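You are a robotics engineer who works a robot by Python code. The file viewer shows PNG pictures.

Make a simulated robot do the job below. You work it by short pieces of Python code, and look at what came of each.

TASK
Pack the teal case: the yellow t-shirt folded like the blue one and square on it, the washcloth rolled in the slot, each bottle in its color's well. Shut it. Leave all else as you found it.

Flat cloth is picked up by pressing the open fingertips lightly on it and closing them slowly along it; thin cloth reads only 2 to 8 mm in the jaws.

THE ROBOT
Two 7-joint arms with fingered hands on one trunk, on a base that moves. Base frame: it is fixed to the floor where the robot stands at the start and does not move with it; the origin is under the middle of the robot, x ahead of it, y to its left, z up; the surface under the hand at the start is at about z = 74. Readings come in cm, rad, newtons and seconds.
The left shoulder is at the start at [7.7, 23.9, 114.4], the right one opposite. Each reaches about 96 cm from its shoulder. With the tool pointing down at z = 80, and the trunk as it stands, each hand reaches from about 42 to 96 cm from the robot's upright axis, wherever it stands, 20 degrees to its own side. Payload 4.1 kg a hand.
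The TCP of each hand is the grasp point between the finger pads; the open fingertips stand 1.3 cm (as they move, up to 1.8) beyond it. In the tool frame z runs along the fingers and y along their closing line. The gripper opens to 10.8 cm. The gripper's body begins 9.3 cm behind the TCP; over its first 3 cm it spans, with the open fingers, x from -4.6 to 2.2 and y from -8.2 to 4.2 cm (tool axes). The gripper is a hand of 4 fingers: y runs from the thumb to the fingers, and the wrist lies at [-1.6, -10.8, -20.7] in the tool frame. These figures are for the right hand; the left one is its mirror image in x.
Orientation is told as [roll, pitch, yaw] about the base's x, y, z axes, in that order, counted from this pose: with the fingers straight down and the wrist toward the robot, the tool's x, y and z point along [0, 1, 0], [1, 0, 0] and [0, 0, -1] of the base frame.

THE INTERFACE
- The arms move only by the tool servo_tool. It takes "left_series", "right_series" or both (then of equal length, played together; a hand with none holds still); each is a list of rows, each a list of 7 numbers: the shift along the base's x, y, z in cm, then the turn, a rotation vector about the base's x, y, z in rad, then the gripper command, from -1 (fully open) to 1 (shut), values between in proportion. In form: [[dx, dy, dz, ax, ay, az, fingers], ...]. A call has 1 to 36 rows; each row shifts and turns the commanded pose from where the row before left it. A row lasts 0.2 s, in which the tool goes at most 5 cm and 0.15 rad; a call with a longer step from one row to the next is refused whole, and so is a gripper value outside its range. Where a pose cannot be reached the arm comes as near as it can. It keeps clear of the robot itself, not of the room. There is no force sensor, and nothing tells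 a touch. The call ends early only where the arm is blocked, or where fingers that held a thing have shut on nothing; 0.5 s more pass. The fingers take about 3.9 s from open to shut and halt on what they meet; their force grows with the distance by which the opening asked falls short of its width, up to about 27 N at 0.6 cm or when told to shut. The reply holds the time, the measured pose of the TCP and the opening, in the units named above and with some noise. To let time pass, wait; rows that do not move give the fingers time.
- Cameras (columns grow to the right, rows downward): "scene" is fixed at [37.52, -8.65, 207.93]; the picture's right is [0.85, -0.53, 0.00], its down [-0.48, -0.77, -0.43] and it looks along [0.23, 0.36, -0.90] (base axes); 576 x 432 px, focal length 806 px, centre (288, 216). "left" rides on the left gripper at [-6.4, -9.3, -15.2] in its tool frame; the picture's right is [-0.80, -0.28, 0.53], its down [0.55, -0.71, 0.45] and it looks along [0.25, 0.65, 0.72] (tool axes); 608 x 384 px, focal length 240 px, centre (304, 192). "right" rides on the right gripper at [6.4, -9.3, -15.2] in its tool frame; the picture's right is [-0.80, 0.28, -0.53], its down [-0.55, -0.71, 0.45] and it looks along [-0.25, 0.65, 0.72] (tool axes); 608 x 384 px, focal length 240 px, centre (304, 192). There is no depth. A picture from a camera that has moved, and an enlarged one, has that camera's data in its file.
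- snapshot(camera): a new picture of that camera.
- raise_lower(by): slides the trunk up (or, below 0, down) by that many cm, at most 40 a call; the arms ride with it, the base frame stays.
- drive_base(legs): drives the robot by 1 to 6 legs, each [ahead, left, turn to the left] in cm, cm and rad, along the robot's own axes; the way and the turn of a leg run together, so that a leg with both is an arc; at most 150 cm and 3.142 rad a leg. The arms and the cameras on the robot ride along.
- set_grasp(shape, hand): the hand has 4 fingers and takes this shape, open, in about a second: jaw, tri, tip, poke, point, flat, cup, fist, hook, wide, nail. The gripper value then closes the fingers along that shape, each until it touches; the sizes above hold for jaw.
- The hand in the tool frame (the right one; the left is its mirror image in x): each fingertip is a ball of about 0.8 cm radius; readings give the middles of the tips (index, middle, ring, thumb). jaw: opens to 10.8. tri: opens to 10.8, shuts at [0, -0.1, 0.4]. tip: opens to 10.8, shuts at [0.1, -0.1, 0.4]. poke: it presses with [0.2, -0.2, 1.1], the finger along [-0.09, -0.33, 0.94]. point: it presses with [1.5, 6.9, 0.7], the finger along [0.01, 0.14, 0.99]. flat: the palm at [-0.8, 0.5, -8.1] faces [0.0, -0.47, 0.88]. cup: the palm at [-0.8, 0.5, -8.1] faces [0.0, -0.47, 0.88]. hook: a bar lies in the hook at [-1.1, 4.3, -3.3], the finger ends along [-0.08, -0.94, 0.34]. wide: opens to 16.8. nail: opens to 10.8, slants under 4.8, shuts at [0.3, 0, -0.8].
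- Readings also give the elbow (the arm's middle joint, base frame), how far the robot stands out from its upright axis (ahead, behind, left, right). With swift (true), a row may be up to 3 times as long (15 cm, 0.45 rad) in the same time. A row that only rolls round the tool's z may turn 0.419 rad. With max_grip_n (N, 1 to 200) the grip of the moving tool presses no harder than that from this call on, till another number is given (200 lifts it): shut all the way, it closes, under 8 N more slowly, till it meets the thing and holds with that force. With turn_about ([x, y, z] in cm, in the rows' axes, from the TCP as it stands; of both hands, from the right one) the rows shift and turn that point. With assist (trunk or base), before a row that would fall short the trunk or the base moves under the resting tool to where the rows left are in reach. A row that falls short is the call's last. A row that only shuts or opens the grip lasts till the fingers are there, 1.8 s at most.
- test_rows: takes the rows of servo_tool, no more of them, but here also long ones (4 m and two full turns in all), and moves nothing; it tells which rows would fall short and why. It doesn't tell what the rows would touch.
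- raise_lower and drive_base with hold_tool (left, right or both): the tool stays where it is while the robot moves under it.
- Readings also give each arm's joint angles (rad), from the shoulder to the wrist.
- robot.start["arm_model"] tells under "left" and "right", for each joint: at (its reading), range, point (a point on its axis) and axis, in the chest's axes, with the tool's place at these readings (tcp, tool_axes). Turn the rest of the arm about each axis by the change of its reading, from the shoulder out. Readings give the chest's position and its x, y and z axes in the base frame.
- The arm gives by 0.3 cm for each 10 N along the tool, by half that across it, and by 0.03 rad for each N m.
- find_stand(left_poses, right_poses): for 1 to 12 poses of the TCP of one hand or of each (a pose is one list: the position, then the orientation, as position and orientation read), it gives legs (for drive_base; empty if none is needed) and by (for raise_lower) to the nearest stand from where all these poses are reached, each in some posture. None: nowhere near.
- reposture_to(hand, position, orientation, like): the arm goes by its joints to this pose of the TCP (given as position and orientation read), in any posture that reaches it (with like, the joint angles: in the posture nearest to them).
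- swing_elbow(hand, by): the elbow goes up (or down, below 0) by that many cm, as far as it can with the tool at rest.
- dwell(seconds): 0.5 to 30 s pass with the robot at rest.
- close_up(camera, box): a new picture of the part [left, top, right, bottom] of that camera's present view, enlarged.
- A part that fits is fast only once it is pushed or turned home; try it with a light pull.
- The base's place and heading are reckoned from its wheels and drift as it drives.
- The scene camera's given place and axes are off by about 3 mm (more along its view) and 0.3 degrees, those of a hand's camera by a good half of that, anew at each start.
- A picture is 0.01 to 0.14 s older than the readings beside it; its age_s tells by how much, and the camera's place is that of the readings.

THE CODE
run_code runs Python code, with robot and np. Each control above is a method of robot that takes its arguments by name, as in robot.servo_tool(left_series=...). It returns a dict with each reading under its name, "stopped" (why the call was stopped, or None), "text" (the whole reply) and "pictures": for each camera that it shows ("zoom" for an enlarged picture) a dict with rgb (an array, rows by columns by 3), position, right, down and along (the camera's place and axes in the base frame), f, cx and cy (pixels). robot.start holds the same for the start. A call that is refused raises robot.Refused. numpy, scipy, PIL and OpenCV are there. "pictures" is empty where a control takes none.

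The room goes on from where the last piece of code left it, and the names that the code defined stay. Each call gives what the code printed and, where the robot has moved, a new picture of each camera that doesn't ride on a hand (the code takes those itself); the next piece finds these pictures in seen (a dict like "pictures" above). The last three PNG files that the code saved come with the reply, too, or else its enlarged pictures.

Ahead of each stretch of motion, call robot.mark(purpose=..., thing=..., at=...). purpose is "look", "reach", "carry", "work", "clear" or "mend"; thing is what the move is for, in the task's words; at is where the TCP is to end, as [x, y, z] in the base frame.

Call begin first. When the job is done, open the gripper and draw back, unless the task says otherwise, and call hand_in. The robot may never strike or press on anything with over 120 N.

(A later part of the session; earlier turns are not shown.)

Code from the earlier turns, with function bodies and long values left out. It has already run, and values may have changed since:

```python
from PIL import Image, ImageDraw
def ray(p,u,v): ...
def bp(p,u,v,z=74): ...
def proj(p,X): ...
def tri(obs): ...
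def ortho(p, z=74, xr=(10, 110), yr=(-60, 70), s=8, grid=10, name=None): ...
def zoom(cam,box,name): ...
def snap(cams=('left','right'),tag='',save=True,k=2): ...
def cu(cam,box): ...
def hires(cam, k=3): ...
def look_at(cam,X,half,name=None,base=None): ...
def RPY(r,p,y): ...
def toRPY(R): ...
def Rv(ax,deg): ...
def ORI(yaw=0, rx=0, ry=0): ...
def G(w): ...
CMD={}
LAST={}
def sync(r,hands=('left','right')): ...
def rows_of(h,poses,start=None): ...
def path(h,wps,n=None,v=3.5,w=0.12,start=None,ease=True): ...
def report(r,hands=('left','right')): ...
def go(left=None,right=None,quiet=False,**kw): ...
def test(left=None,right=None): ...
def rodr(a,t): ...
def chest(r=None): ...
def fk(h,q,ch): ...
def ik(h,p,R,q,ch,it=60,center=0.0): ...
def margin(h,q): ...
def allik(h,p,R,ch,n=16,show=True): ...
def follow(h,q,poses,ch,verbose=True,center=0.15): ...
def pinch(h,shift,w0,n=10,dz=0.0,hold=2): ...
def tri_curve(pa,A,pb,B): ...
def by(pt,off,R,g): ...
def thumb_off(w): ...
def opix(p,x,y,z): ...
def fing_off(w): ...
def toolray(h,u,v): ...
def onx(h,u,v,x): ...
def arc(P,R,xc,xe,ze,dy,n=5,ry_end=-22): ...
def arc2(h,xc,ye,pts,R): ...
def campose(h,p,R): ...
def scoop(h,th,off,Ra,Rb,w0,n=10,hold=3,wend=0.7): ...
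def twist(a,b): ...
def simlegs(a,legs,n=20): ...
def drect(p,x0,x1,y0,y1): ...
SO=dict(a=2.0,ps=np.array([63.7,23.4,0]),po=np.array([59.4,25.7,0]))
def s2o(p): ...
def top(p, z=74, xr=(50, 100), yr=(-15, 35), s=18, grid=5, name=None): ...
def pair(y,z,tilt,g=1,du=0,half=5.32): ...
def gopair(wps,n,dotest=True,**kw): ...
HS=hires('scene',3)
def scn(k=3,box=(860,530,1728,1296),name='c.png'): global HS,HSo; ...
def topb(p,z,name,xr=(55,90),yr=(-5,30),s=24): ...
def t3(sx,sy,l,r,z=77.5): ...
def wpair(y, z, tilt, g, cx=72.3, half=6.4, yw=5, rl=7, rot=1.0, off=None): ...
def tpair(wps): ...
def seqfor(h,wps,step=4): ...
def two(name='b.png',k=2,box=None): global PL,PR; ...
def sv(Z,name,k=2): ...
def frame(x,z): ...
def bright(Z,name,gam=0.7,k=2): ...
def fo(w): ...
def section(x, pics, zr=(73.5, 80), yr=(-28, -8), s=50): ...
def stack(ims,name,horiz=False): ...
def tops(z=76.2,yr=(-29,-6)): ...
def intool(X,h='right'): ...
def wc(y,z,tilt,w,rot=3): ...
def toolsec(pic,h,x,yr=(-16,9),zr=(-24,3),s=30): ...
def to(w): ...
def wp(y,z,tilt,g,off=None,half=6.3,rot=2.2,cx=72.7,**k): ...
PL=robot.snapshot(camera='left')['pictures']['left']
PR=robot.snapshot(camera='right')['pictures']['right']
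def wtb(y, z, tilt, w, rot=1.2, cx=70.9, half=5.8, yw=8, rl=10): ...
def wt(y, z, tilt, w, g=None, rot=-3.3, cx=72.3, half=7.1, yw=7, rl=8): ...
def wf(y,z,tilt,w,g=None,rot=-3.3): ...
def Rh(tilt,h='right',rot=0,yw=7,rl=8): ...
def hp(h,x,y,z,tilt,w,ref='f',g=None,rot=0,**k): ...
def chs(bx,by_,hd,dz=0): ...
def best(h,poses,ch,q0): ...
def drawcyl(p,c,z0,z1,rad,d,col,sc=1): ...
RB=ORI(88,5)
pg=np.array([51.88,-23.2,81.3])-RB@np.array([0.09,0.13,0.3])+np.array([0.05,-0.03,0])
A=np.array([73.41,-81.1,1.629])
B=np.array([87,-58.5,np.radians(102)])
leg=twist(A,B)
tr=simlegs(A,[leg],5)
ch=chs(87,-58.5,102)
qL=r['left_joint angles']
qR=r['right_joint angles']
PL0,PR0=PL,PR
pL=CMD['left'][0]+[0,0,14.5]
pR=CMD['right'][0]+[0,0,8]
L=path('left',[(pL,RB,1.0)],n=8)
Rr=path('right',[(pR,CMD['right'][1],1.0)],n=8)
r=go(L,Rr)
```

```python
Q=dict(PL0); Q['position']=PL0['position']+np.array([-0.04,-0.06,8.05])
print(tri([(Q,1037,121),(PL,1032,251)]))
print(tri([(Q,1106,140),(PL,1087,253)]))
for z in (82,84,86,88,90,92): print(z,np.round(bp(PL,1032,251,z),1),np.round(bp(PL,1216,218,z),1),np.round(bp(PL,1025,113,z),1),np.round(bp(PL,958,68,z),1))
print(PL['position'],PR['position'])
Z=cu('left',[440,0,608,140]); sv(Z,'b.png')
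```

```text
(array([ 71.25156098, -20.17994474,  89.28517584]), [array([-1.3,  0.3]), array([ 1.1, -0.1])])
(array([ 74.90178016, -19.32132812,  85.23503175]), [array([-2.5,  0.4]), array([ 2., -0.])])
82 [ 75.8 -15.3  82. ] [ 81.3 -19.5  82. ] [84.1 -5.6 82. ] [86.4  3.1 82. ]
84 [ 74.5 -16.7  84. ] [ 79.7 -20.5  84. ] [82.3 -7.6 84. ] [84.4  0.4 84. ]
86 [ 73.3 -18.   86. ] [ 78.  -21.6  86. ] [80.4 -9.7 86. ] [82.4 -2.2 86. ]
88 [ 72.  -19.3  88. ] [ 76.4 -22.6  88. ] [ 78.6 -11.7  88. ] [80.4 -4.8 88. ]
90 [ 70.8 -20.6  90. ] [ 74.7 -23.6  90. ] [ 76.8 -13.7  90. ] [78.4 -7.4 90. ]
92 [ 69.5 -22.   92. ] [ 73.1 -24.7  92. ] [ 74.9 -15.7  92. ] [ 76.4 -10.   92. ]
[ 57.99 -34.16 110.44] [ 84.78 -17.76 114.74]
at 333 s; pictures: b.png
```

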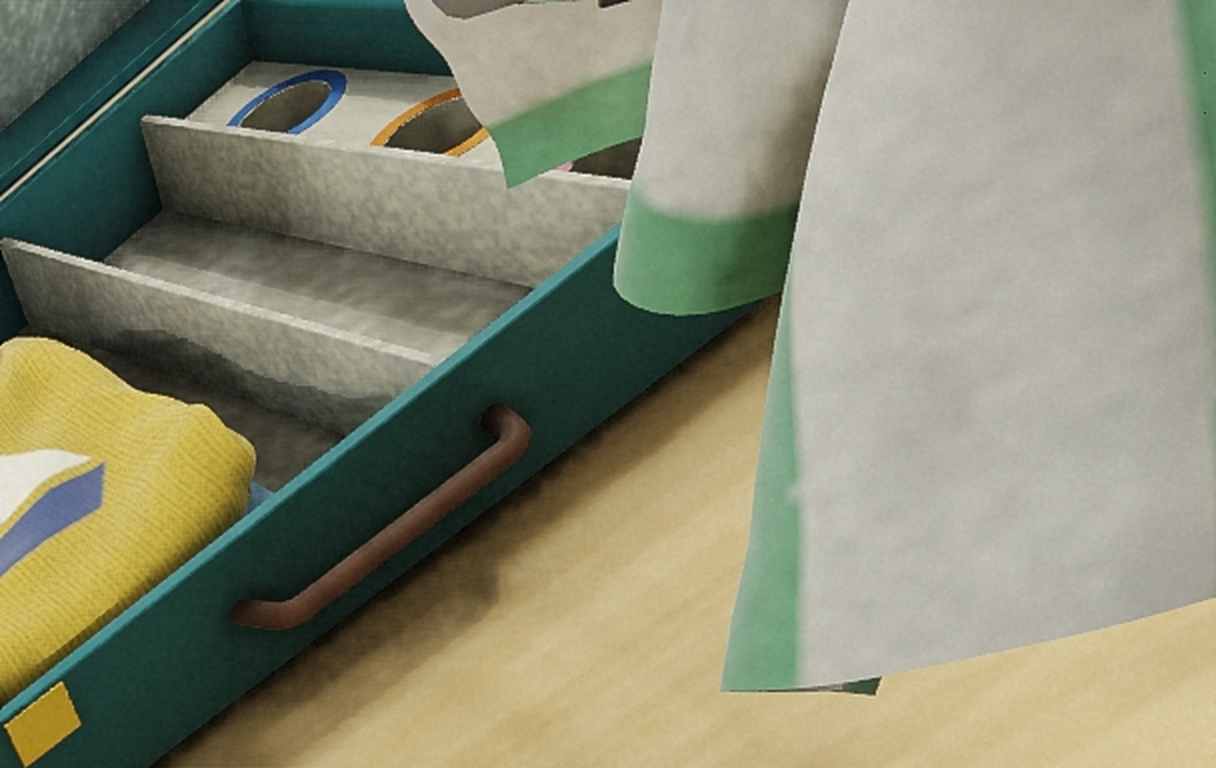

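```python
robot.mark(purpose='carry',thing='rolled washcloth and orange bottle',at=[80.1,7.3,98])
r=robot.drive_base(legs=[[float(x) for x in leg]])
LAST['r']=r; sync(r); print(r['text'][:1500]); report(r)
two(); scn()
```

```text
clock: 335.6
left_position: [56.53, -5.44, 96.32]
left_orientation: [0.0, -0.093, 1.688]
left_gripper_width: 1.33
left_shape: jaw
left_fingertips: [[-0.81, 1.53, 0.41], [1.05, 1.34, 0.49], [2.8, 0.89, 0.18], [-0.02, -1.73, 0.27]]
left_joint angles: [0.836, 0.899, -0.747, 2.349, 0.658, -1.679, 1.173]
left_elbow: [31.7, -35.5, 101.4]
right_position: [79.5, 6.63, 98.29]
right_orientation: [0.269, 0.038, -3.061]
right_gripper_width: 0.29
right_shape: jaw
right_fingertips: [[0.86, 0.86, 0.48], [-1.02, 1.0, 0.5], [-2.67, 0.19, 0.15], [0.04, -1.13, 0.21]]
right_joint angles: [1.183, 0.63, -0.649, 1.442, 1.745, -1.576, -0.363]
right_elbow: [113.4, -7.9, 107.6]
trunk travel left (down, up): [-65.0, 29.0]
robot x, y, heading: [86.67, -58.88, 1.784]
stands out: [76.0, 29.0, 57.0, 45.0]
chest position: [85.87, -59.21, 114.36]
chest axes: [[-0.2137, 0.9769, 0.0019], [-0.9769, -0.2137, -0.007], [-0.0064, -0.0033, 1.0]]
left pos [56.53 -5.44 96.32] err [0. 0. 0.] roterr [0. 0. 0.] w 1.33 elbow [31.7, -35.5, 101.4]
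   q [0.836, 0.899, -0.747, 2.349, 0.658, -1.679, 1.173]
   tips tool [[-0.81, 1.53, 0.41], [1.05, 1.34, 0.49], [2.8, 0.89, 0.18], [-0.02, -1.73, 0.27]]
   tips base [[57.15, -3.79, 96.05], [55.33, -4.19, 95.96], [53.64, -4.87, 96.22], [56.75, -7.12, 95.89]]
right pos [79.5   6.63 98.29] err [0. 0. 0.] roterr [0. 0. 0.] w 0.29 elbow [113.4, -7.9, 107.6]
   q [1.183, 0.63, -0.649, 1.442, 1.745, -1.576, -0.363]
   tips tool [[0.86, 0.86, 0.48], [-1.02, 1.0, 0.5], [-2.67, 0.19, 0.15], [0.04, -1.13, 0.21]]
   tips base [[78.73, 5.61, 98.02], [78.46, 7.4, 97.5], [79.14, 9.14, 97.43], [80.64, 6.63, 98.14]]
t 335.6 stopped None chest [85.87, -59.21, 114.36]
at 337 s; pictures: scene, l.png, r.png, c.png
```

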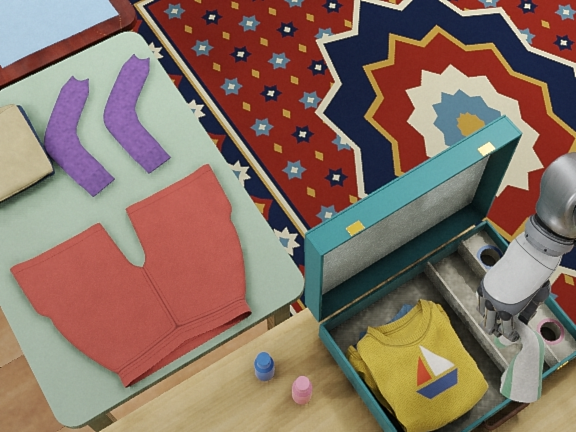

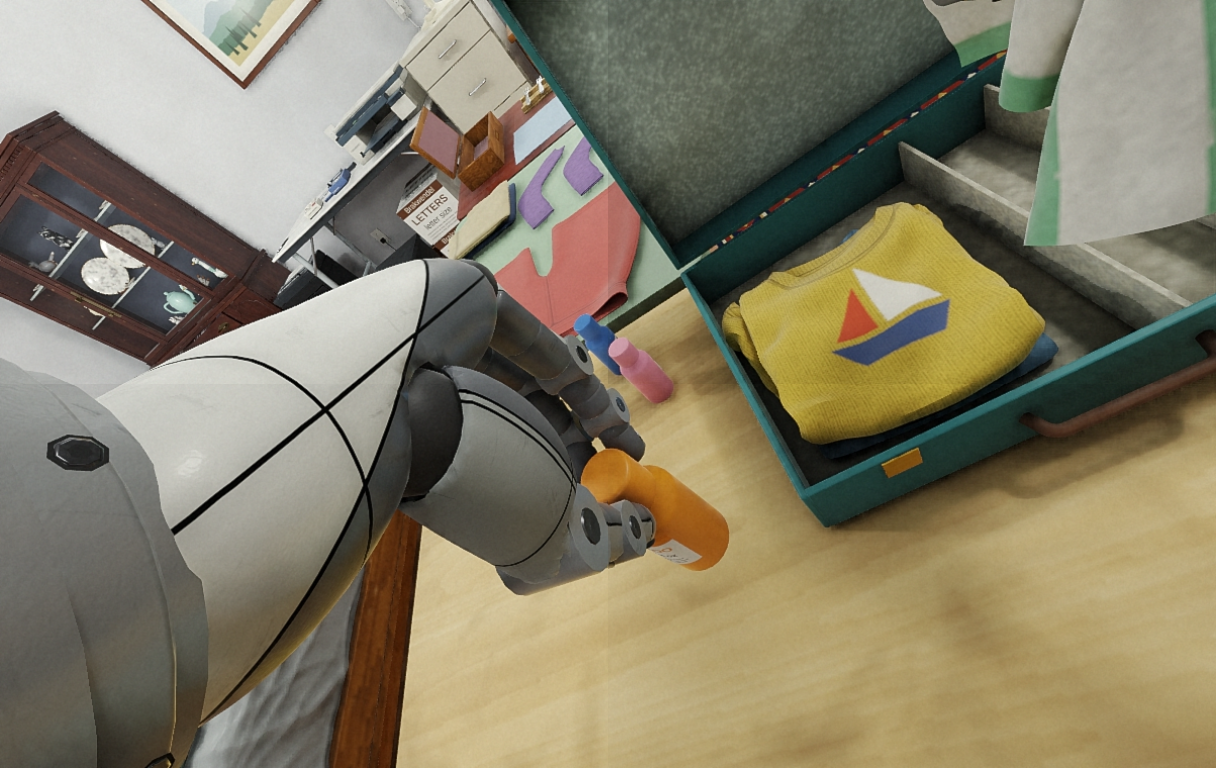

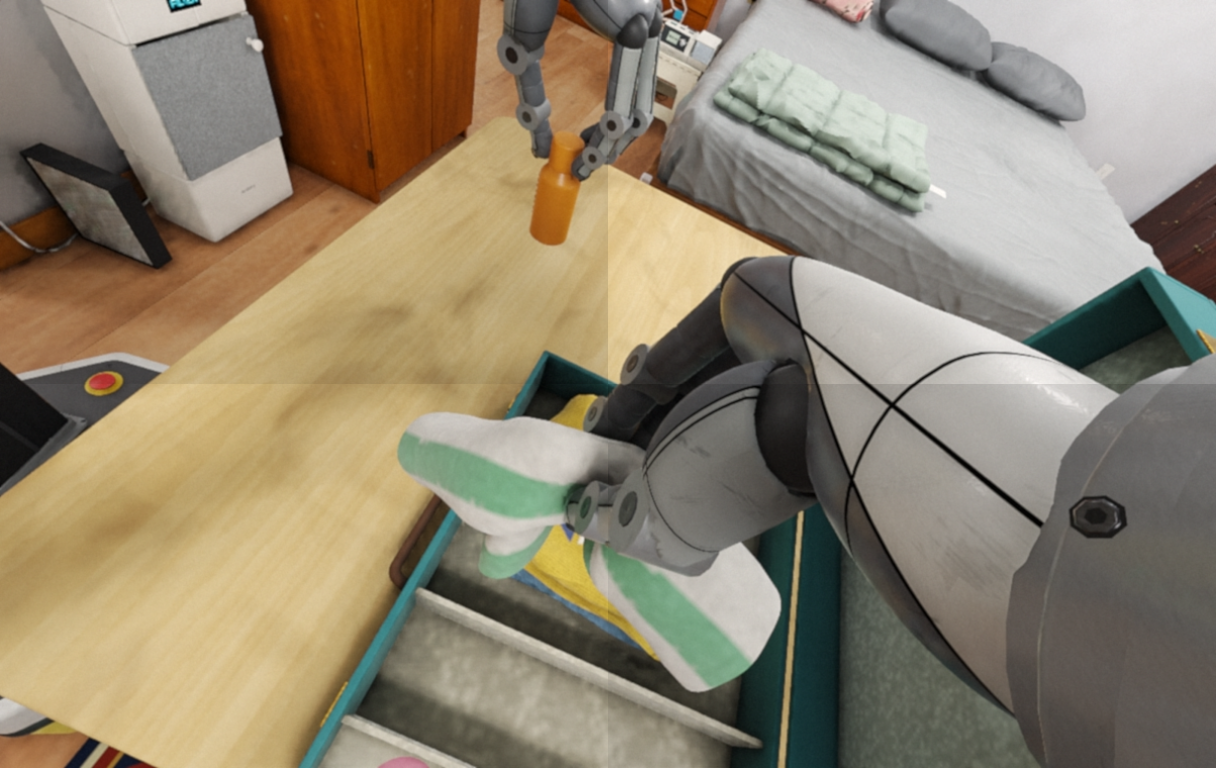

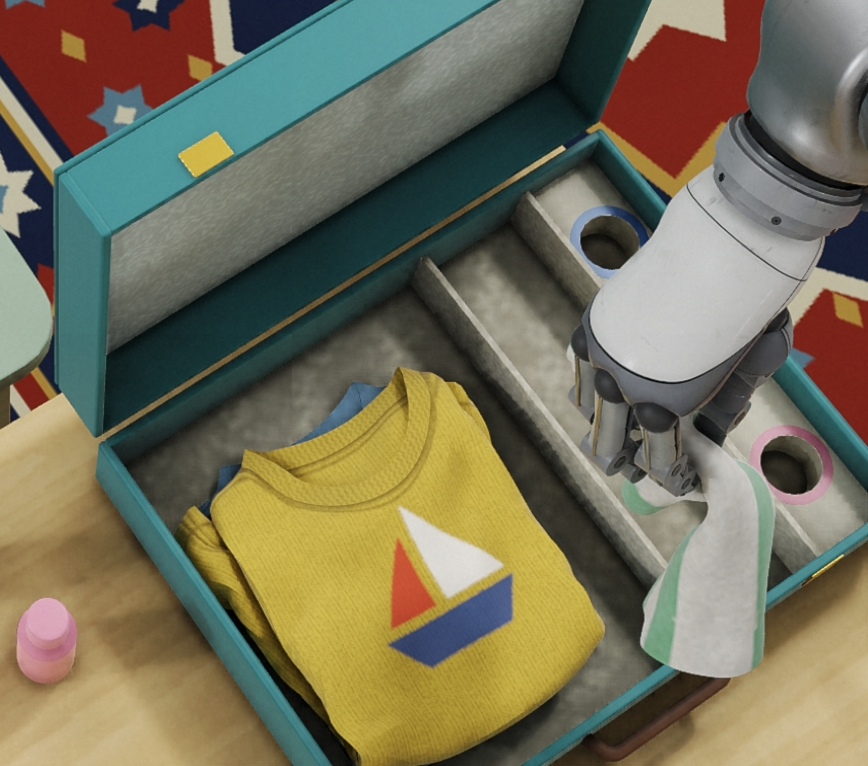

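```python
o=np.array([860,530])
S={'HL':(bp(HS,*(o+[99,443]),79.9)),'d1b':bp(HS,*(o+[426,258]),78.1),'d1f':bp(HS,*(o+[716,627]),78.1),'d2b':bp(HS,*(o+[528,194]),78.1),'d2f':bp(HS,*(o+[820,555]),78.1)}
H=[('HL',bp(PL,681,273,79.9)),('d1b',bp(PL,901,143,78.1)),('d2b',bp(PL,986,86,78.1)),('d1f',bp(PR,418,590,78.1)),('d1b',bp(PR,760,745,78.1)),('d2f',bp(PR,346,718,78.1))]
for k,v in H: print(k,np.round(S[k],2),np.round(v,2))
print('FL',bp(PL,803,497,79.9),bp(PR,545,352,79.9),tri([(PL,803,497),(PR,545,352)]), tri([(PL,901,143),(PR,760,745)]))
A_=np.array([S[k][:2] for k,v in H]);B_=np.array([v[:2] for k,v in H])
a0,b0=A_.mean(0),B_.mean(0); M=(A_-a0).T@(B_-b0); ang=np.degrees(np.arctan2(M[0,1]-M[1,0],M[0,0]+M[1,1])); print(ang,a0,b0)
print(np.round((A_-a0)@Rv('z',ang)[:2,:2].T+b0-B_,2))
```

```text
HL [63.55 23.44 79.9 ] [59.29 25.49 79.9 ]
d1b [86.02 23.3  78.1 ] [81.91 26.89 78.1 ]
d2b [93.48 23.42 78.1 ] [89.44 27.4  78.1 ]
d1f [86.66 -2.37 78.1 ] [82.35  0.29 78.1 ]
d1b [86.02 23.3  78.1 ] [80.92 26.19 78.1 ]
d2f [94.01 -2.26 78.1 ] [89.85  0.78 78.1 ]
FL [60.86061255 -1.34081536 79.9       ] [60.47641769 -1.46723249 79.9       ] (array([60.84820601, -1.44385625, 80.27575158]), [array([-1.2, -0.6]), array([-0.9,  0.3])]) (array([81.21991548, 25.4198682 , 79.31802736]), [array([-1. , -0.2]), array([-1.2,  0.6])])
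1.2732026715937128 [84.95699195 14.80375082] [80.62600985 17.84035788]
[[-0.26  0.51]
 [-0.41 -0.54]
 [-0.48 -0.75]
 [ 0.36  0.42]
 [ 0.58  0.16]
 [ 0.21  0.2 ]]
at 337 s; pictures: none, as the robot has not moved
```

```python
Z1=cu('left',[400,20,520,96]); Z2=cu('left',[270,120,390,210]); Z3=cu('right',[150,270,270,384]); Z4=cu('right',[310,310,430,384])
def gridim(Z,step=50):
    im=Image.fromarray(Z['rgb']).copy(); return im
a=stack([gridim(Z1),gridim(Z2)],'t1.png',True); b=stack([gridim(Z3),gridim(Z4)],'t2.png',True)
print([Z['rgb'].shape for Z in (Z1,Z2,Z3,Z4)])
```

```text
[(384, 608, 3), (384, 608, 3), (384, 608, 3), (384, 608, 3)]
at 337 s; pictures: t1.png, t2.png
```

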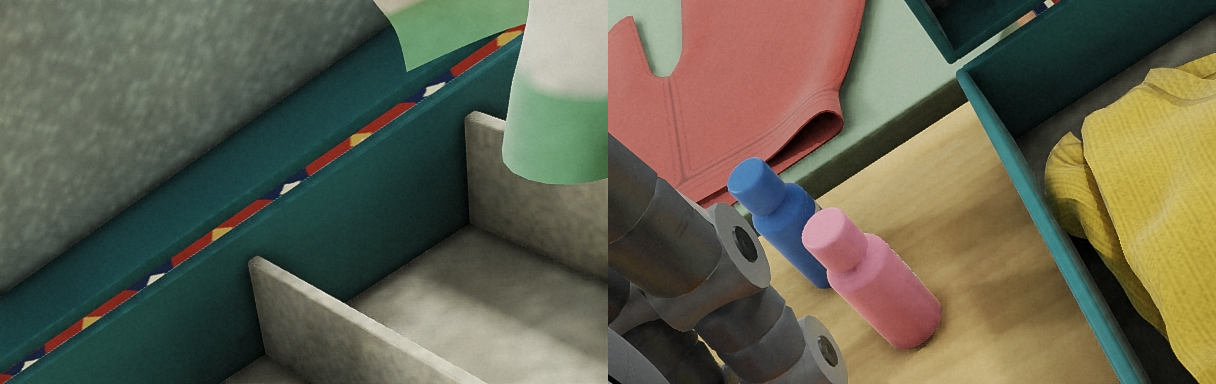

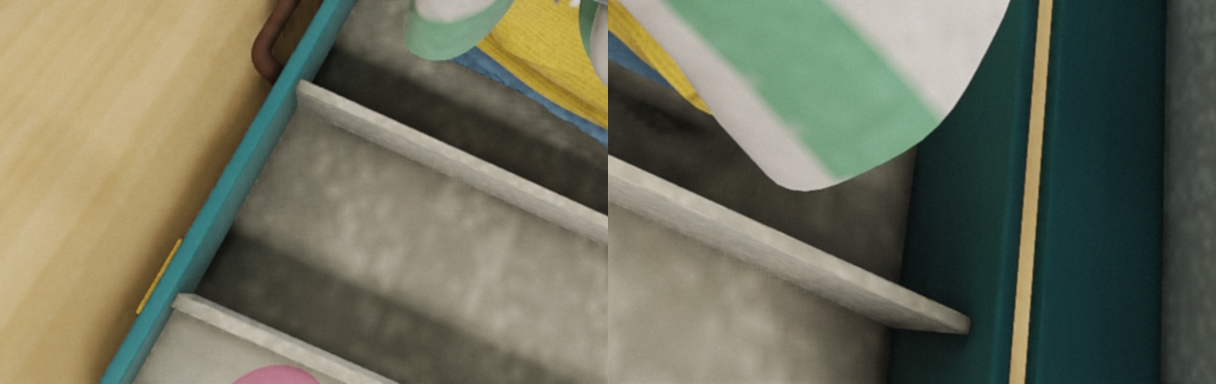

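```python
from scipy.optimize import least_squares
im=Image.fromarray(HS['rgb']); 
c1=im.crop((740,1030,1010,1230)).resize((1080,800),Image.LANCZOS); c1.save('t1.png')
obs={'d1b':[('s',*(o+[426,258])),(Z1,256,260),(Z4,360,325)],'d2b':[('s',*(o+[528,195])),(Z1,472,115)],'HL':[('s',*(o+[98,444])),(Z2,353,71)],
 'pink':[('s',*(o+[47,619])),(Z2,217,229)],'FL':[(PL,803,497),(PR,545,352)]}
def fit(obs,x0=None):
    ks=list(obs)
    def res(x):
        SO.update(a=x[0],po=np.array([x[1],x[2],x[3]])); Hs=s2o(HS); out=[]
        for i,k in enumerate(ks):
            X=x[4+3*i:7+3*i]
            for p,u,v in obs[k]:
                p=Hs if isinstance(p,str) else p
                d=ray(p,u,v); e=X-p['position']; out+=list(e-d*(e@d))
        out.append(x[3]*0.5)
        return np.array(out)
    x0=np.r_[2,59.4,25.7,0,np.tile([70,10,79],len(ks))]
    s=least_squares(res,x0); res(s.x)
    print('SO',SO,'rms',np.sqrt(np.mean(s.fun**2)))
    for i,k in enumerate(ks): print(k,np.round(s.x[4+3*i:7+3*i],2))
fit(obs); HSo=s2o(HS)
for z in (78.1,78.5,79): print(z,np.round(bp(Z3,300,88,z),2),np.round(bp(Z3,176,300,z),2),np.round(bp(HSo,*(o+[716,627]),z),2),np.round(bp(HSo,*(o+[820,555]),z),2))
print(bp(Z1,470,224,74.5),bp(Z1,265,354,74.5))
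```

```text
SO {'a': np.float64(-0.08673196093710095), 'ps': array([63.7, 23.4,  0. ]), 'po': array([ 5.93294892e+01,  2.59589560e+01, -1.15324715e-02])} rms 0.047909284126750384
d1b [81.19 25.51 79.32]
d2b [88.41 25.54 79.54]
HL [59.31 26.18 79.18]
pink [51.3  18.97 81.19]
FL [60.85 -1.44 80.28]
78.1 [82.47  0.35 78.1 ] [89.89  0.68 78.1 ] [82.25  0.15 78.1 ] [89.6   0.25 78.1 ]
78.5 [82.53  0.4  78.5 ] [89.87  0.73 78.5 ] [82.1   0.13 78.5 ] [89.43  0.23 78.5 ]
79 [82.61  0.47 79.  ] [89.85  0.79 79.  ] [81.91  0.11 79.  ] [89.21  0.21 79.  ]
[88.84741811 26.71810294 74.5       ] [81.39494758 26.32976865 74.5       ]
at 337 s; pictures: t1.png
```

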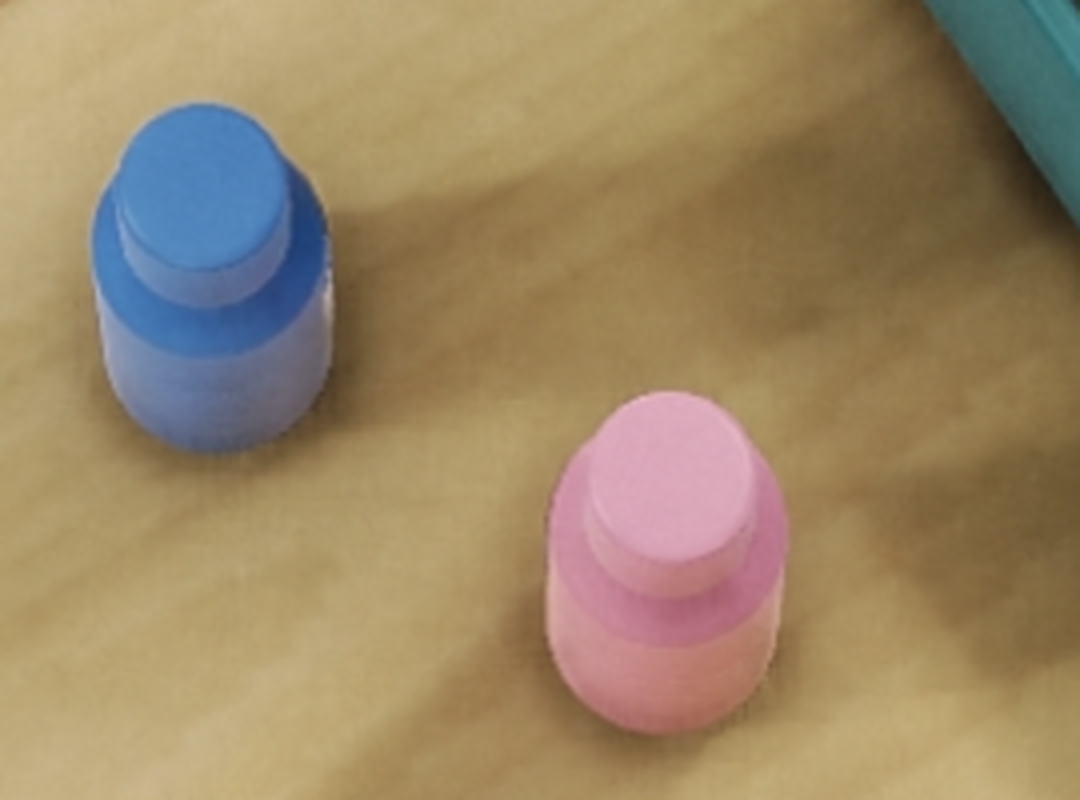

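```python
obs={'d1b':[('s',*(o+[426,258])),(Z1,256,260),(Z4,360,325)],'d2b':[('s',*(o+[528,195])),(Z1,472,115)],'HL':[('s',*(o+[98,444])),(Z2,353,71)],
 'pink':[('s',908,1149),(Z2,217,229)],'blue':[('s',791,1076.5),(Z2,140,177)],'d1f':[('s',*(o+[718,630])),(Z3,300,88)],'d2f':[('s',*(o+[822,558])),(Z3,176,300)]}
zp=dict(d1b=78.6,d2b=78.6,HL=79.9,pink=82.4,blue=82.4,d1f=78.6,d2f=78.6)
def fit(obs,zp):
    ks=list(obs)
    def res(x):
        SO.update(a=x[0],po=np.array([x[1],x[2],0])); Hs=s2o(HS); out=[]
        for i,k in enumerate(ks):
            X=x[3+3*i:6+3*i]
            for p,u,v in obs[k]:
                p=Hs if isinstance(p,str) else p
                d=ray(p,u,v); e=X-p['position']; out+=list(e-d*(e@d))
            out.append(X[2]-zp[k])
        return np.array(out)
    x0=np.r_[2,59.4,25.7,np.tile([70,10,79],len(ks))]
    s=least_squares(res,x0); res(s.x)
    print('SO',SO,'rms',np.sqrt(np.mean(s.fun**2)))
    for i,k in enumerate(ks): print(k,np.round(s.x[3+3*i:6+3*i],2))
fit(obs,zp); HSo=s2o(HS)
print('near corner',tri([(HSo,*(o+[643,655])),(PL,1026,245)]))
print('near top',tri([(HSo,*(o+[758,665])),(PR,400,455)]))
print('pleat',tri([(HSo,*(o+[632,508])),(PL,1015,110)]),tri([(PL,1025,111),(PR,500,577)]))
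ZS=cu('scene',[470,300,570,410]); sv(ZS,'t1.png')
ZR=cu('right',[180,180,410,360]); sv(ZR,'t2.png')
ZL=cu('left',[440,0,608,140]); sv(ZL,'t3.png')
```

```text
SO {'a': np.float64(1.8873224838709697), 'ps': array([63.7, 23.4,  0. ]), 'po': array([59.32214263, 25.49328612,  0.        ])} rms 0.10838486256650062
d1b [81.28 25.92 78.79]
d2b [88.86 26.38 78.7 ]
HL [59.29 25.51 79.81]
pink [51.58 17.93 82.26]
blue [48.13 24.37 82.24]
d1f [82.72  0.35 78.67]
d2f [90.02  0.68 78.65]
near corner (array([74.64018011,  0.3936926 , 90.42649206]), [array([ 1.3, -0.4]), array([-2.1,  1.1])])
near top (array([79.19831414, -2.73349496, 90.17474335]), [array([-0.7, -0.2]), array([-0.6, -0. ])])
pleat (array([78.02090678,  6.40901943, 92.03667904]), [array([ 2.9, -0.7]), array([-4. ,  2.5])]) (array([80.70795637,  6.14903021, 90.46678179]), [array([54. , -4.8]), array([ 37.7, -17. ])])
at 337 s; pictures: t1.png, t2.png, t3.png
```

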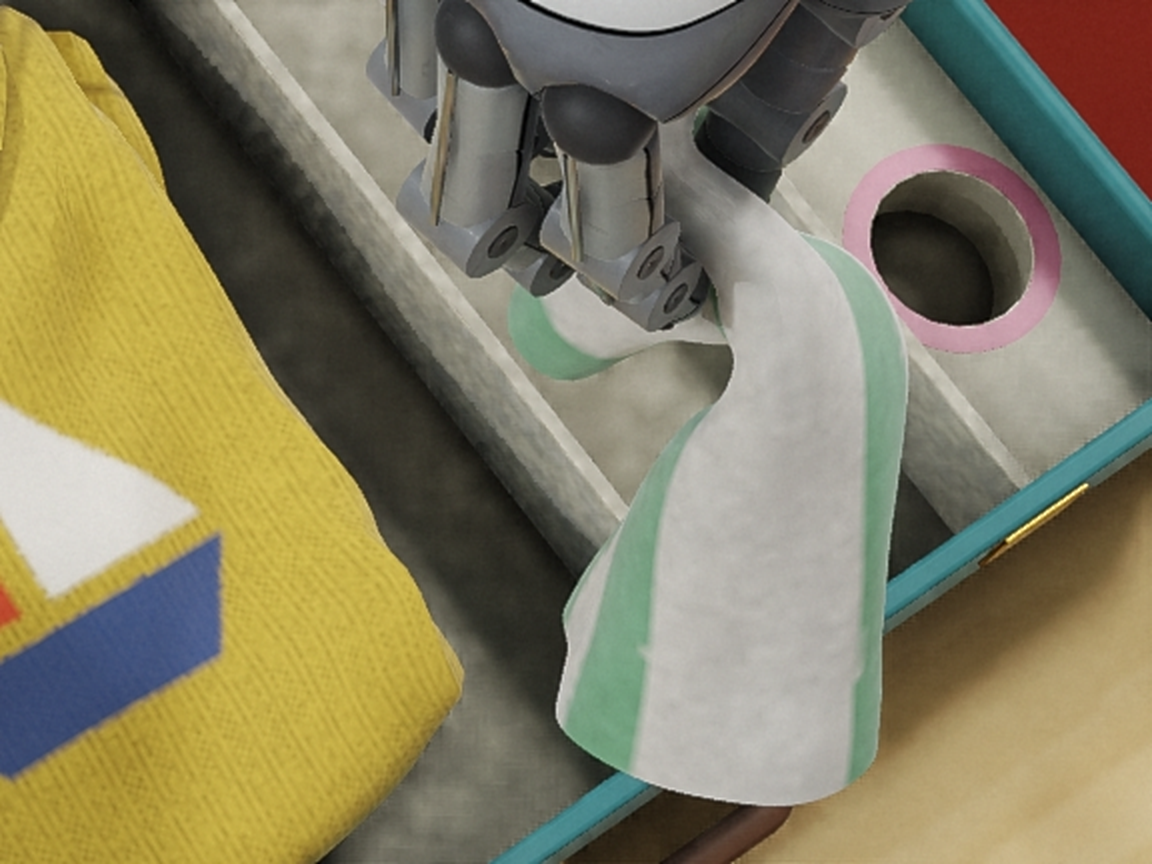

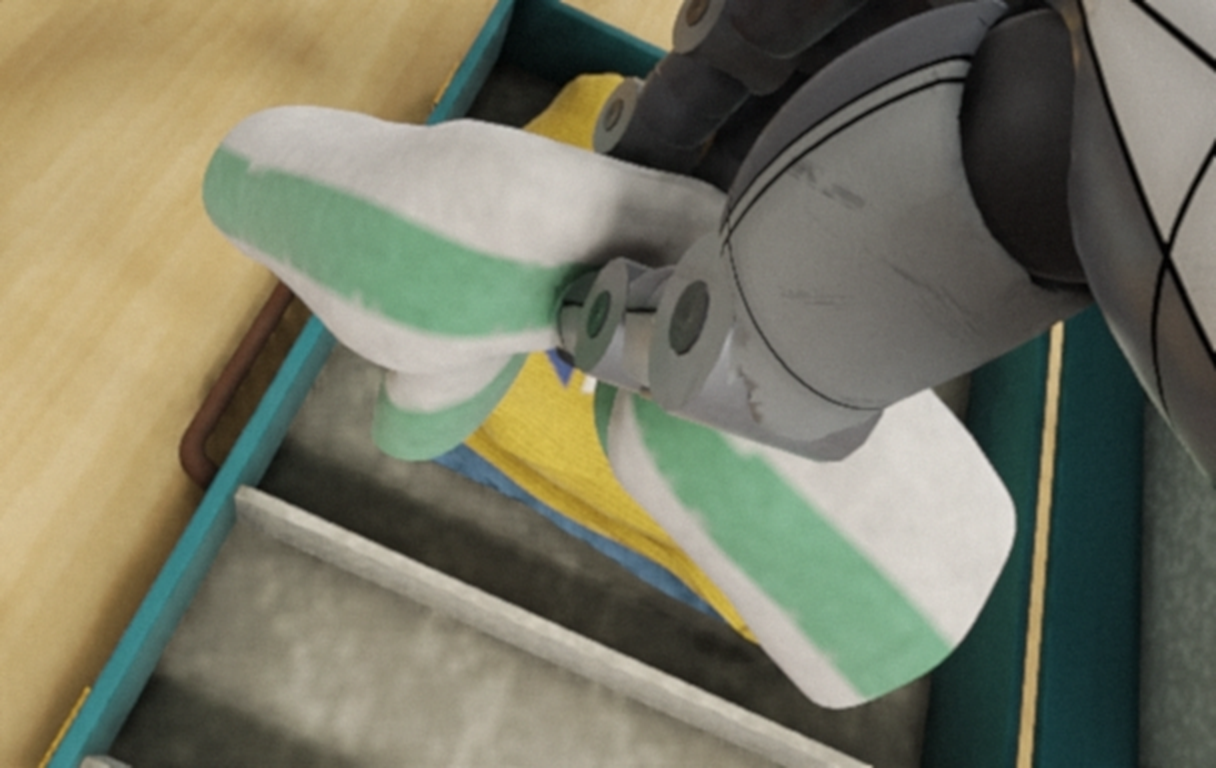

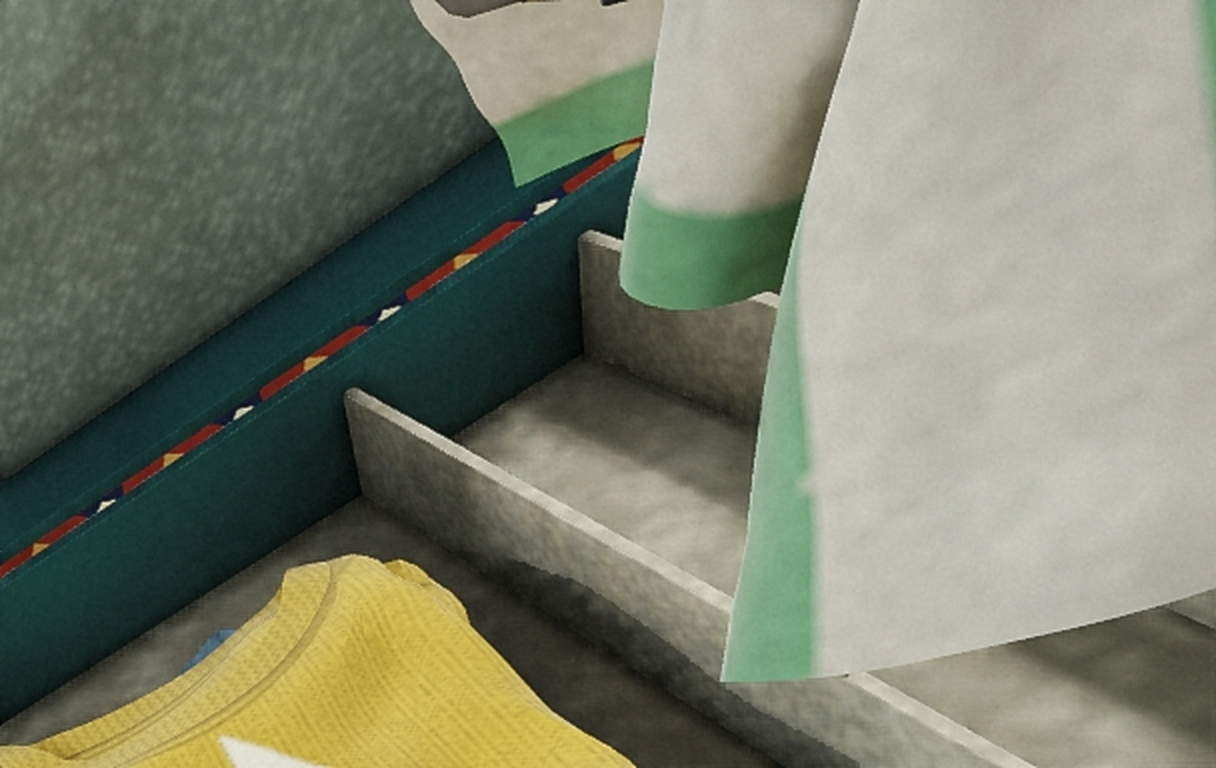

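```python
r=LAST['r']; ch=(np.array(r['chest position']),np.array(r['chest axes']).T); qR=r['right_joint angles']
p,R,_=CMD['right']; W=p+R@np.array([-1.6,-10.8,-20.7]); print('wrist',W)
im=Image.fromarray(HS['rgb']).copy(); d=ImageDraw.Draw(im)
u,v=proj(HSo,W); dist=(W-HSo['position'])@HSo['along']
for rad in (4,6,8): s=rad*HSo['f']/dist; d.ellipse([u-s,v-s,u+s,v+s],outline=(255,0,0))
for dv,c in (([0,10,0],(0,255,0)),([10,0,0],(255,0,0))): d.line([(u,v),tuple(proj(HSo,W+dv))],fill=c,width=2)
im.crop((1200,300,1728,1100)).save('t1.png')
for rl in (0,5,10,15):
  for rot in (92,99):
    Rr=Rh(0,'right',rot=rot,yw=3,rl=rl)
    print(rl,rot,np.round(Rr@np.array([-1.6,-10.8,-20.7]),1),best('right',[((88.5,11,90),Rr),((85,16,77),Rr),((85,16,90),Rr)],ch,qR))
print(np.round(R,3)); print(np.round(Rh(-3,'right',rot=91.9,yw=3,rl=15),3))
```

```text
wrist [ 88.95053963  14.46008231 118.2165429 ]
0 92 [10.6  2.5 20.7] 0.77 j6 q4=1.56 | 0.79 j6 q4=1.11 | 0.71 j6 q4=1.27
0 99 [10.2  3.8 20.7] 0.71 j6 q4=1.50 | 0.72 j6 q4=1.01 | 0.64 j6 q4=1.18
5 92 [10.6  4.3 20.4] 0.70 j6 q4=1.47 | 0.71 j6 q4=0.96 | 0.64 j6 q4=1.15
5 99 [10.   5.6 20.4] 0.64 j6 q4=1.40 | 0.63 j6 q4=0.82 | 0.57 j6 q4=1.04
10 92 [10.5  6.1 20. ] 0.63 j6 q4=1.37 | 0.62 j6 q4=0.76 | 0.56 j6 q4=1.00
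10 99 [ 9.7  7.3 20. ] 0.57 j6 q4=1.29 | 0.46 j4 q4=0.49 | 0.48 j6 q4=0.87
15 92 [10.4  7.8 19.4] 0.56 j6 q4=1.26 | 0.33!j4 q4=0.36 | 0.47 j6 q4=0.83
15 99 [ 9.4  9.  19.4] 0.49 j6 q4=1.17 | 0.25!j4 q4=0.28 | 0.36 j6 q4=0.62
[[ 0.068 -0.996  0.058]
 [-0.962 -0.08  -0.262]
 [ 0.266 -0.038 -0.963]]
[[ 0.071 -0.996  0.059]
 [-0.963 -0.084 -0.257]
 [ 0.261 -0.039 -0.965]]
at 337 s; pictures: t1.png
```

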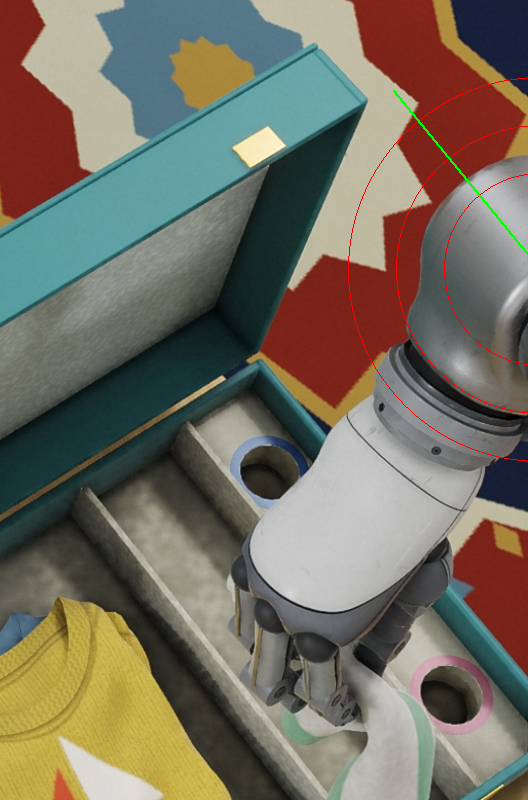

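```python
RA=Rh(0,'right',rot=97,yw=3,rl=14)
robot.mark(purpose='carry',thing='rolled washcloth',at=[85.5,16,78])
Rr=path('right',[((86.5,10.8,96.5),RA,1.0),((88.3,11.8,93),RA,1.0),((88.3,11.8,88.3),RA,1.0)],v=2.0)
test(right=Rr); r=go(right=Rr)
def views():
    global PL,PR,ZS
    PL=cu('left',[420,0,608,130]); sv(PL,'l.png')
    PR=cu('right',[130,150,480,384]); sv(PR,'r.png')
    ZS=s2o(cu('scene',[410,230,576,400])); sv(ZS,'c.png')
views()
```

```text
every row is in reach
right fingertips at the last pose, as now bent (base frame): [[87.7, 10.9, 87.8], [87.2, 12.7, 87.3], [87.7, 14.6, 87.3], [89.6, 12.2, 87.7]]
right pos [88.34 12.09 88.11] err [ 0.04  0.29 -0.19] roterr [0.003 0.002 0.004] w 0.29 elbow [115.3, -9.2, 103.9]
   q [1.068, 0.637, -0.618, 1.175, 1.73, -1.618, -0.822]
   tips tool [[0.86, 0.86, 0.48], [-1.02, 1.0, 0.5], [-2.67, 0.19, 0.15], [0.04, -1.13, 0.21]]
   tips base [[87.66, 11.0, 87.86], [87.19, 12.77, 87.4], [87.69, 14.57, 87.33], [89.47, 12.2, 87.9]]
t 340.9 stopped None chest [85.9, -59.18, 114.36]
at 341 s; pictures: scene, l.png, r.png, c.png
```

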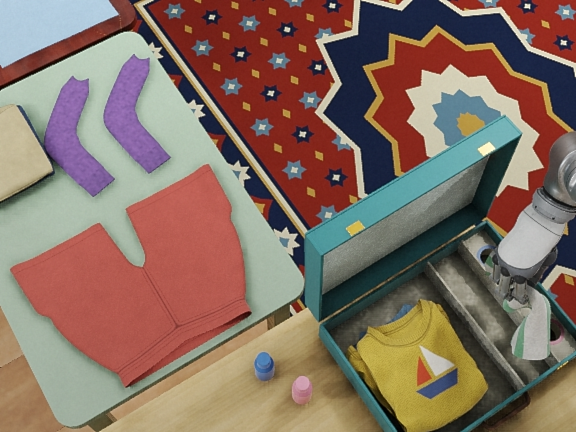

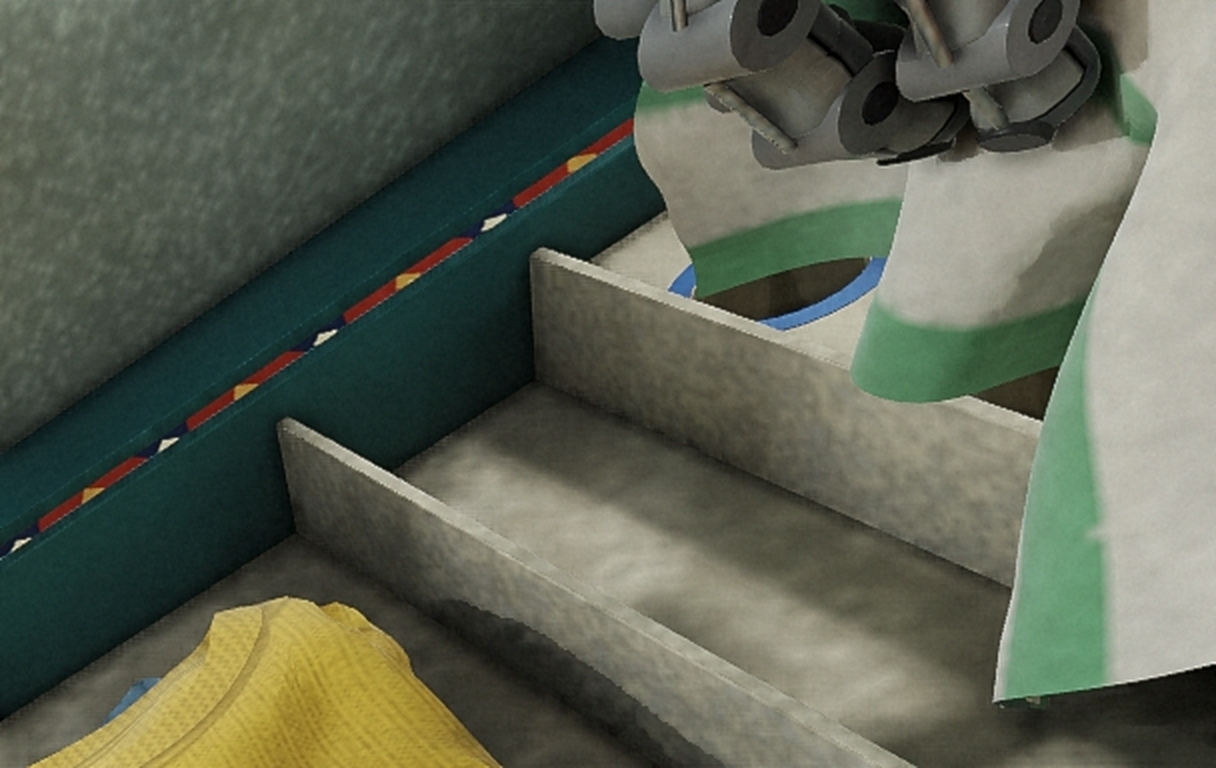

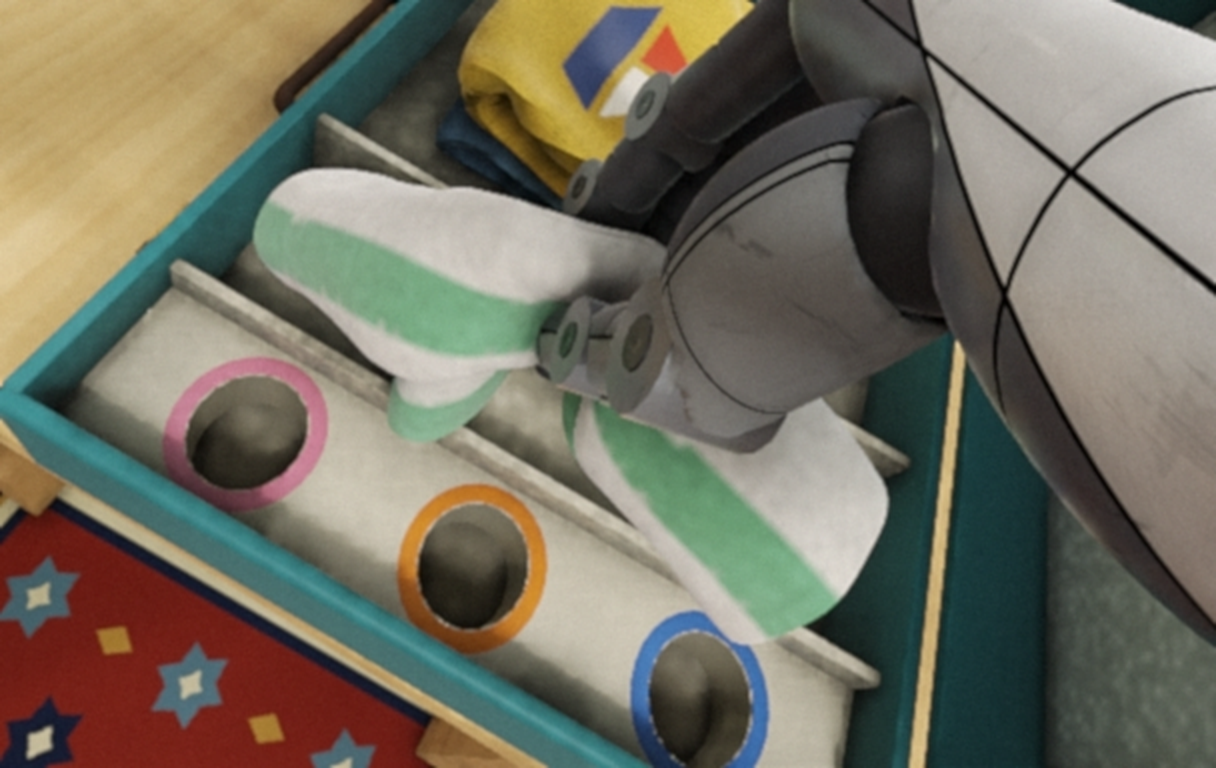

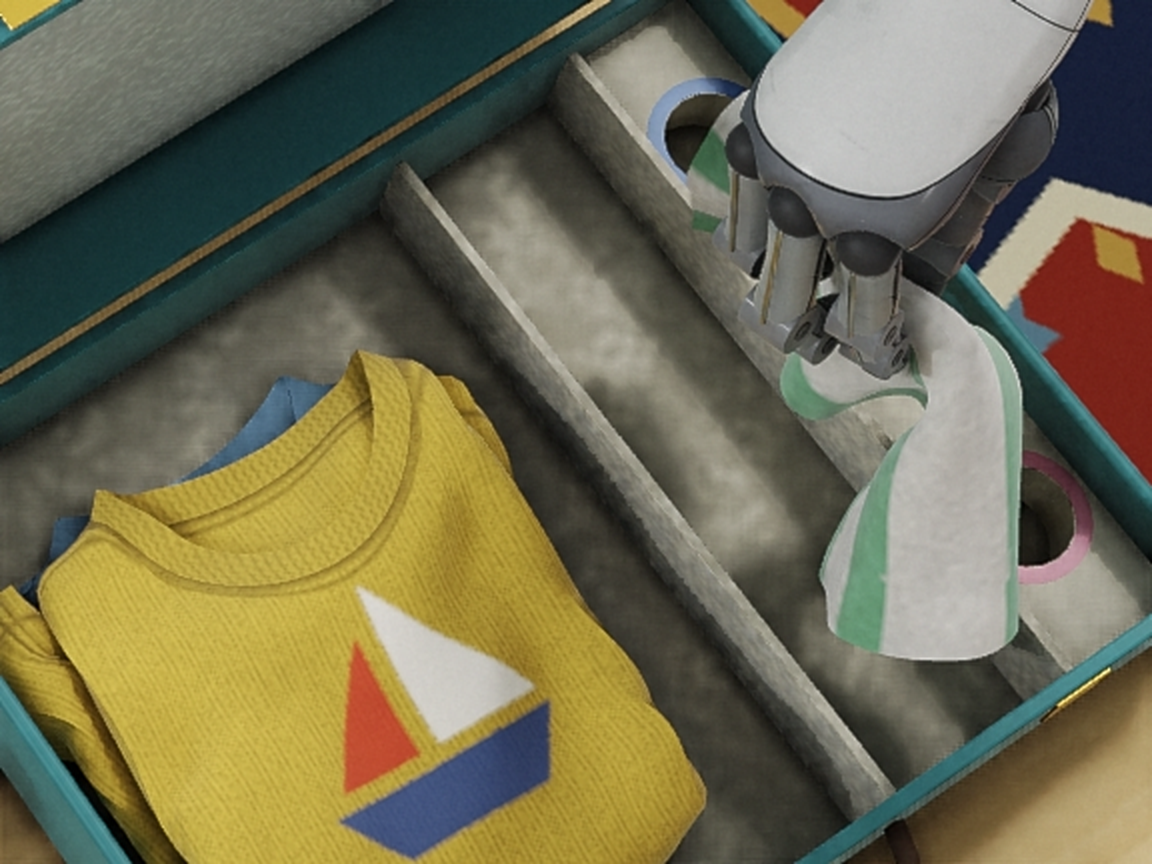

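```python
print('far flap corner',tri([(PL,697/2,298/2),(ZS,693/2,228/2)]))
print('near end',tri([(PL,995/2,701/2),(ZS,832/2,632/2)]),tri([(PR,256/2,240/2),(ZS,1010/2,648/2)]))
print('pleat',tri([(PL,856/2,385/2),(ZS,783/2,385/2)]))
for z in (80,82,84,86): print(z,np.round(bp(PR,760/2,643/2,z),1),np.round(bp(PR,888/2,510/2,z),1),np.round(bp(PR,420/2,440/2,z),1))
PRw=PR
for z in (77.4,77.9): print(z,[np.round(bp(PR,u/2,v/2,z),2) for u,v in ((247,433),(472,568),(698,697))])
print('d1f,d2f,d1b,d2b',[np.round(bp(PR,u/2,v/2,78.6),2) for u,v in ((321,119),(176,267),(906,462),(876,679))])
```

```text
far flap corner (array([87.72152596, 18.73579036, 80.98480587]), [array([-1.5,  0.9]), array([ 0.7, -0.1])])
near end (array([84.01811995,  5.47544063, 79.69537617]), [array([-4.3,  1.6]), array([ 1.7, -0.2])]) (array([88.3183464 ,  2.33524478, 80.03395937]), [array([-2. , -0.4]), array([-1.9, -0.8])])
pleat (array([86.66826125, 12.67039543, 81.87617303]), [array([-1.9,  1. ]), array([ 0.8, -0.1])])
80 [89.9 21.9 80. ] [83.8 24.9 80. ] [90.5 10.3 80. ]
82 [90.5 21.  82. ] [85.  23.8 82. ] [91.1 10.4 82. ]
84 [91.2 20.1 84. ] [86.2 22.6 84. ] [91.7 10.5 84. ]
86 [91.9 19.2 86. ] [87.4 21.5 86. ] [92.4 10.5 86. ]
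77.4 [array([92.35,  5.73, 77.4 ]), array([91.92, 13.73, 77.4 ]), array([91.35, 21.65, 77.4 ])]
77.9 [array([92.46,  5.83, 77.9 ]), array([92.04, 13.69, 77.9 ]), array([91.47, 21.45, 77.9 ])]
d1f,d2f,d1b,d2b [array([82.38,  0.25, 78.6 ]), array([89.86,  0.74, 78.6 ]), array([80.84, 26.  , 78.6 ]), array([88.32, 26.45, 78.6 ])]
at 341 s; pictures: none, as the robot has not moved
```

```python
RBm=Rh(3,'right',rot=99,yw=3,rl=10); RC=Rh(8,'right',rot=97,yw=3,rl=5)
Rr=path('right',[((88.1,12.6,85),RBm,1.0),((87.1,14.5,82),RBm,1.0),((84.9,15.3,79.6),RC,1.0)],v=1.2)
test(right=Rr); r=go(right=Rr); views()
```

```text
every row is in reach
right fingertips at the last pose, as now bent (base frame): [[84.2, 14.5, 79.1], [83.7, 16.3, 78.9], [84.3, 18.2, 79.1], [86.1, 15.8, 78.9]]
right pos [85.01 15.61 79.38] err [ 0.11  0.31 -0.22] roterr [ 0.003 -0.    -0.003] w 0.09 elbow [112.1, -10.1, 100.2]
   q [1.011, 0.524, -0.613, 0.977, 1.676, -1.4, -1.122]
   tips tool [[0.86, 0.86, 0.48], [-0.97, 1.0, 0.56], [-2.75, 0.08, 0.05], [0.04, -1.13, 0.21]]
   tips base [[84.27, 14.57, 79.09], [83.79, 16.33, 78.9], [84.43, 18.29, 79.13], [86.09, 15.74, 79.01]]
t 344.3 stopped None chest [85.88, -59.18, 114.35]
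at 344 s; pictures: scene, l.png, r.png, c.png
```

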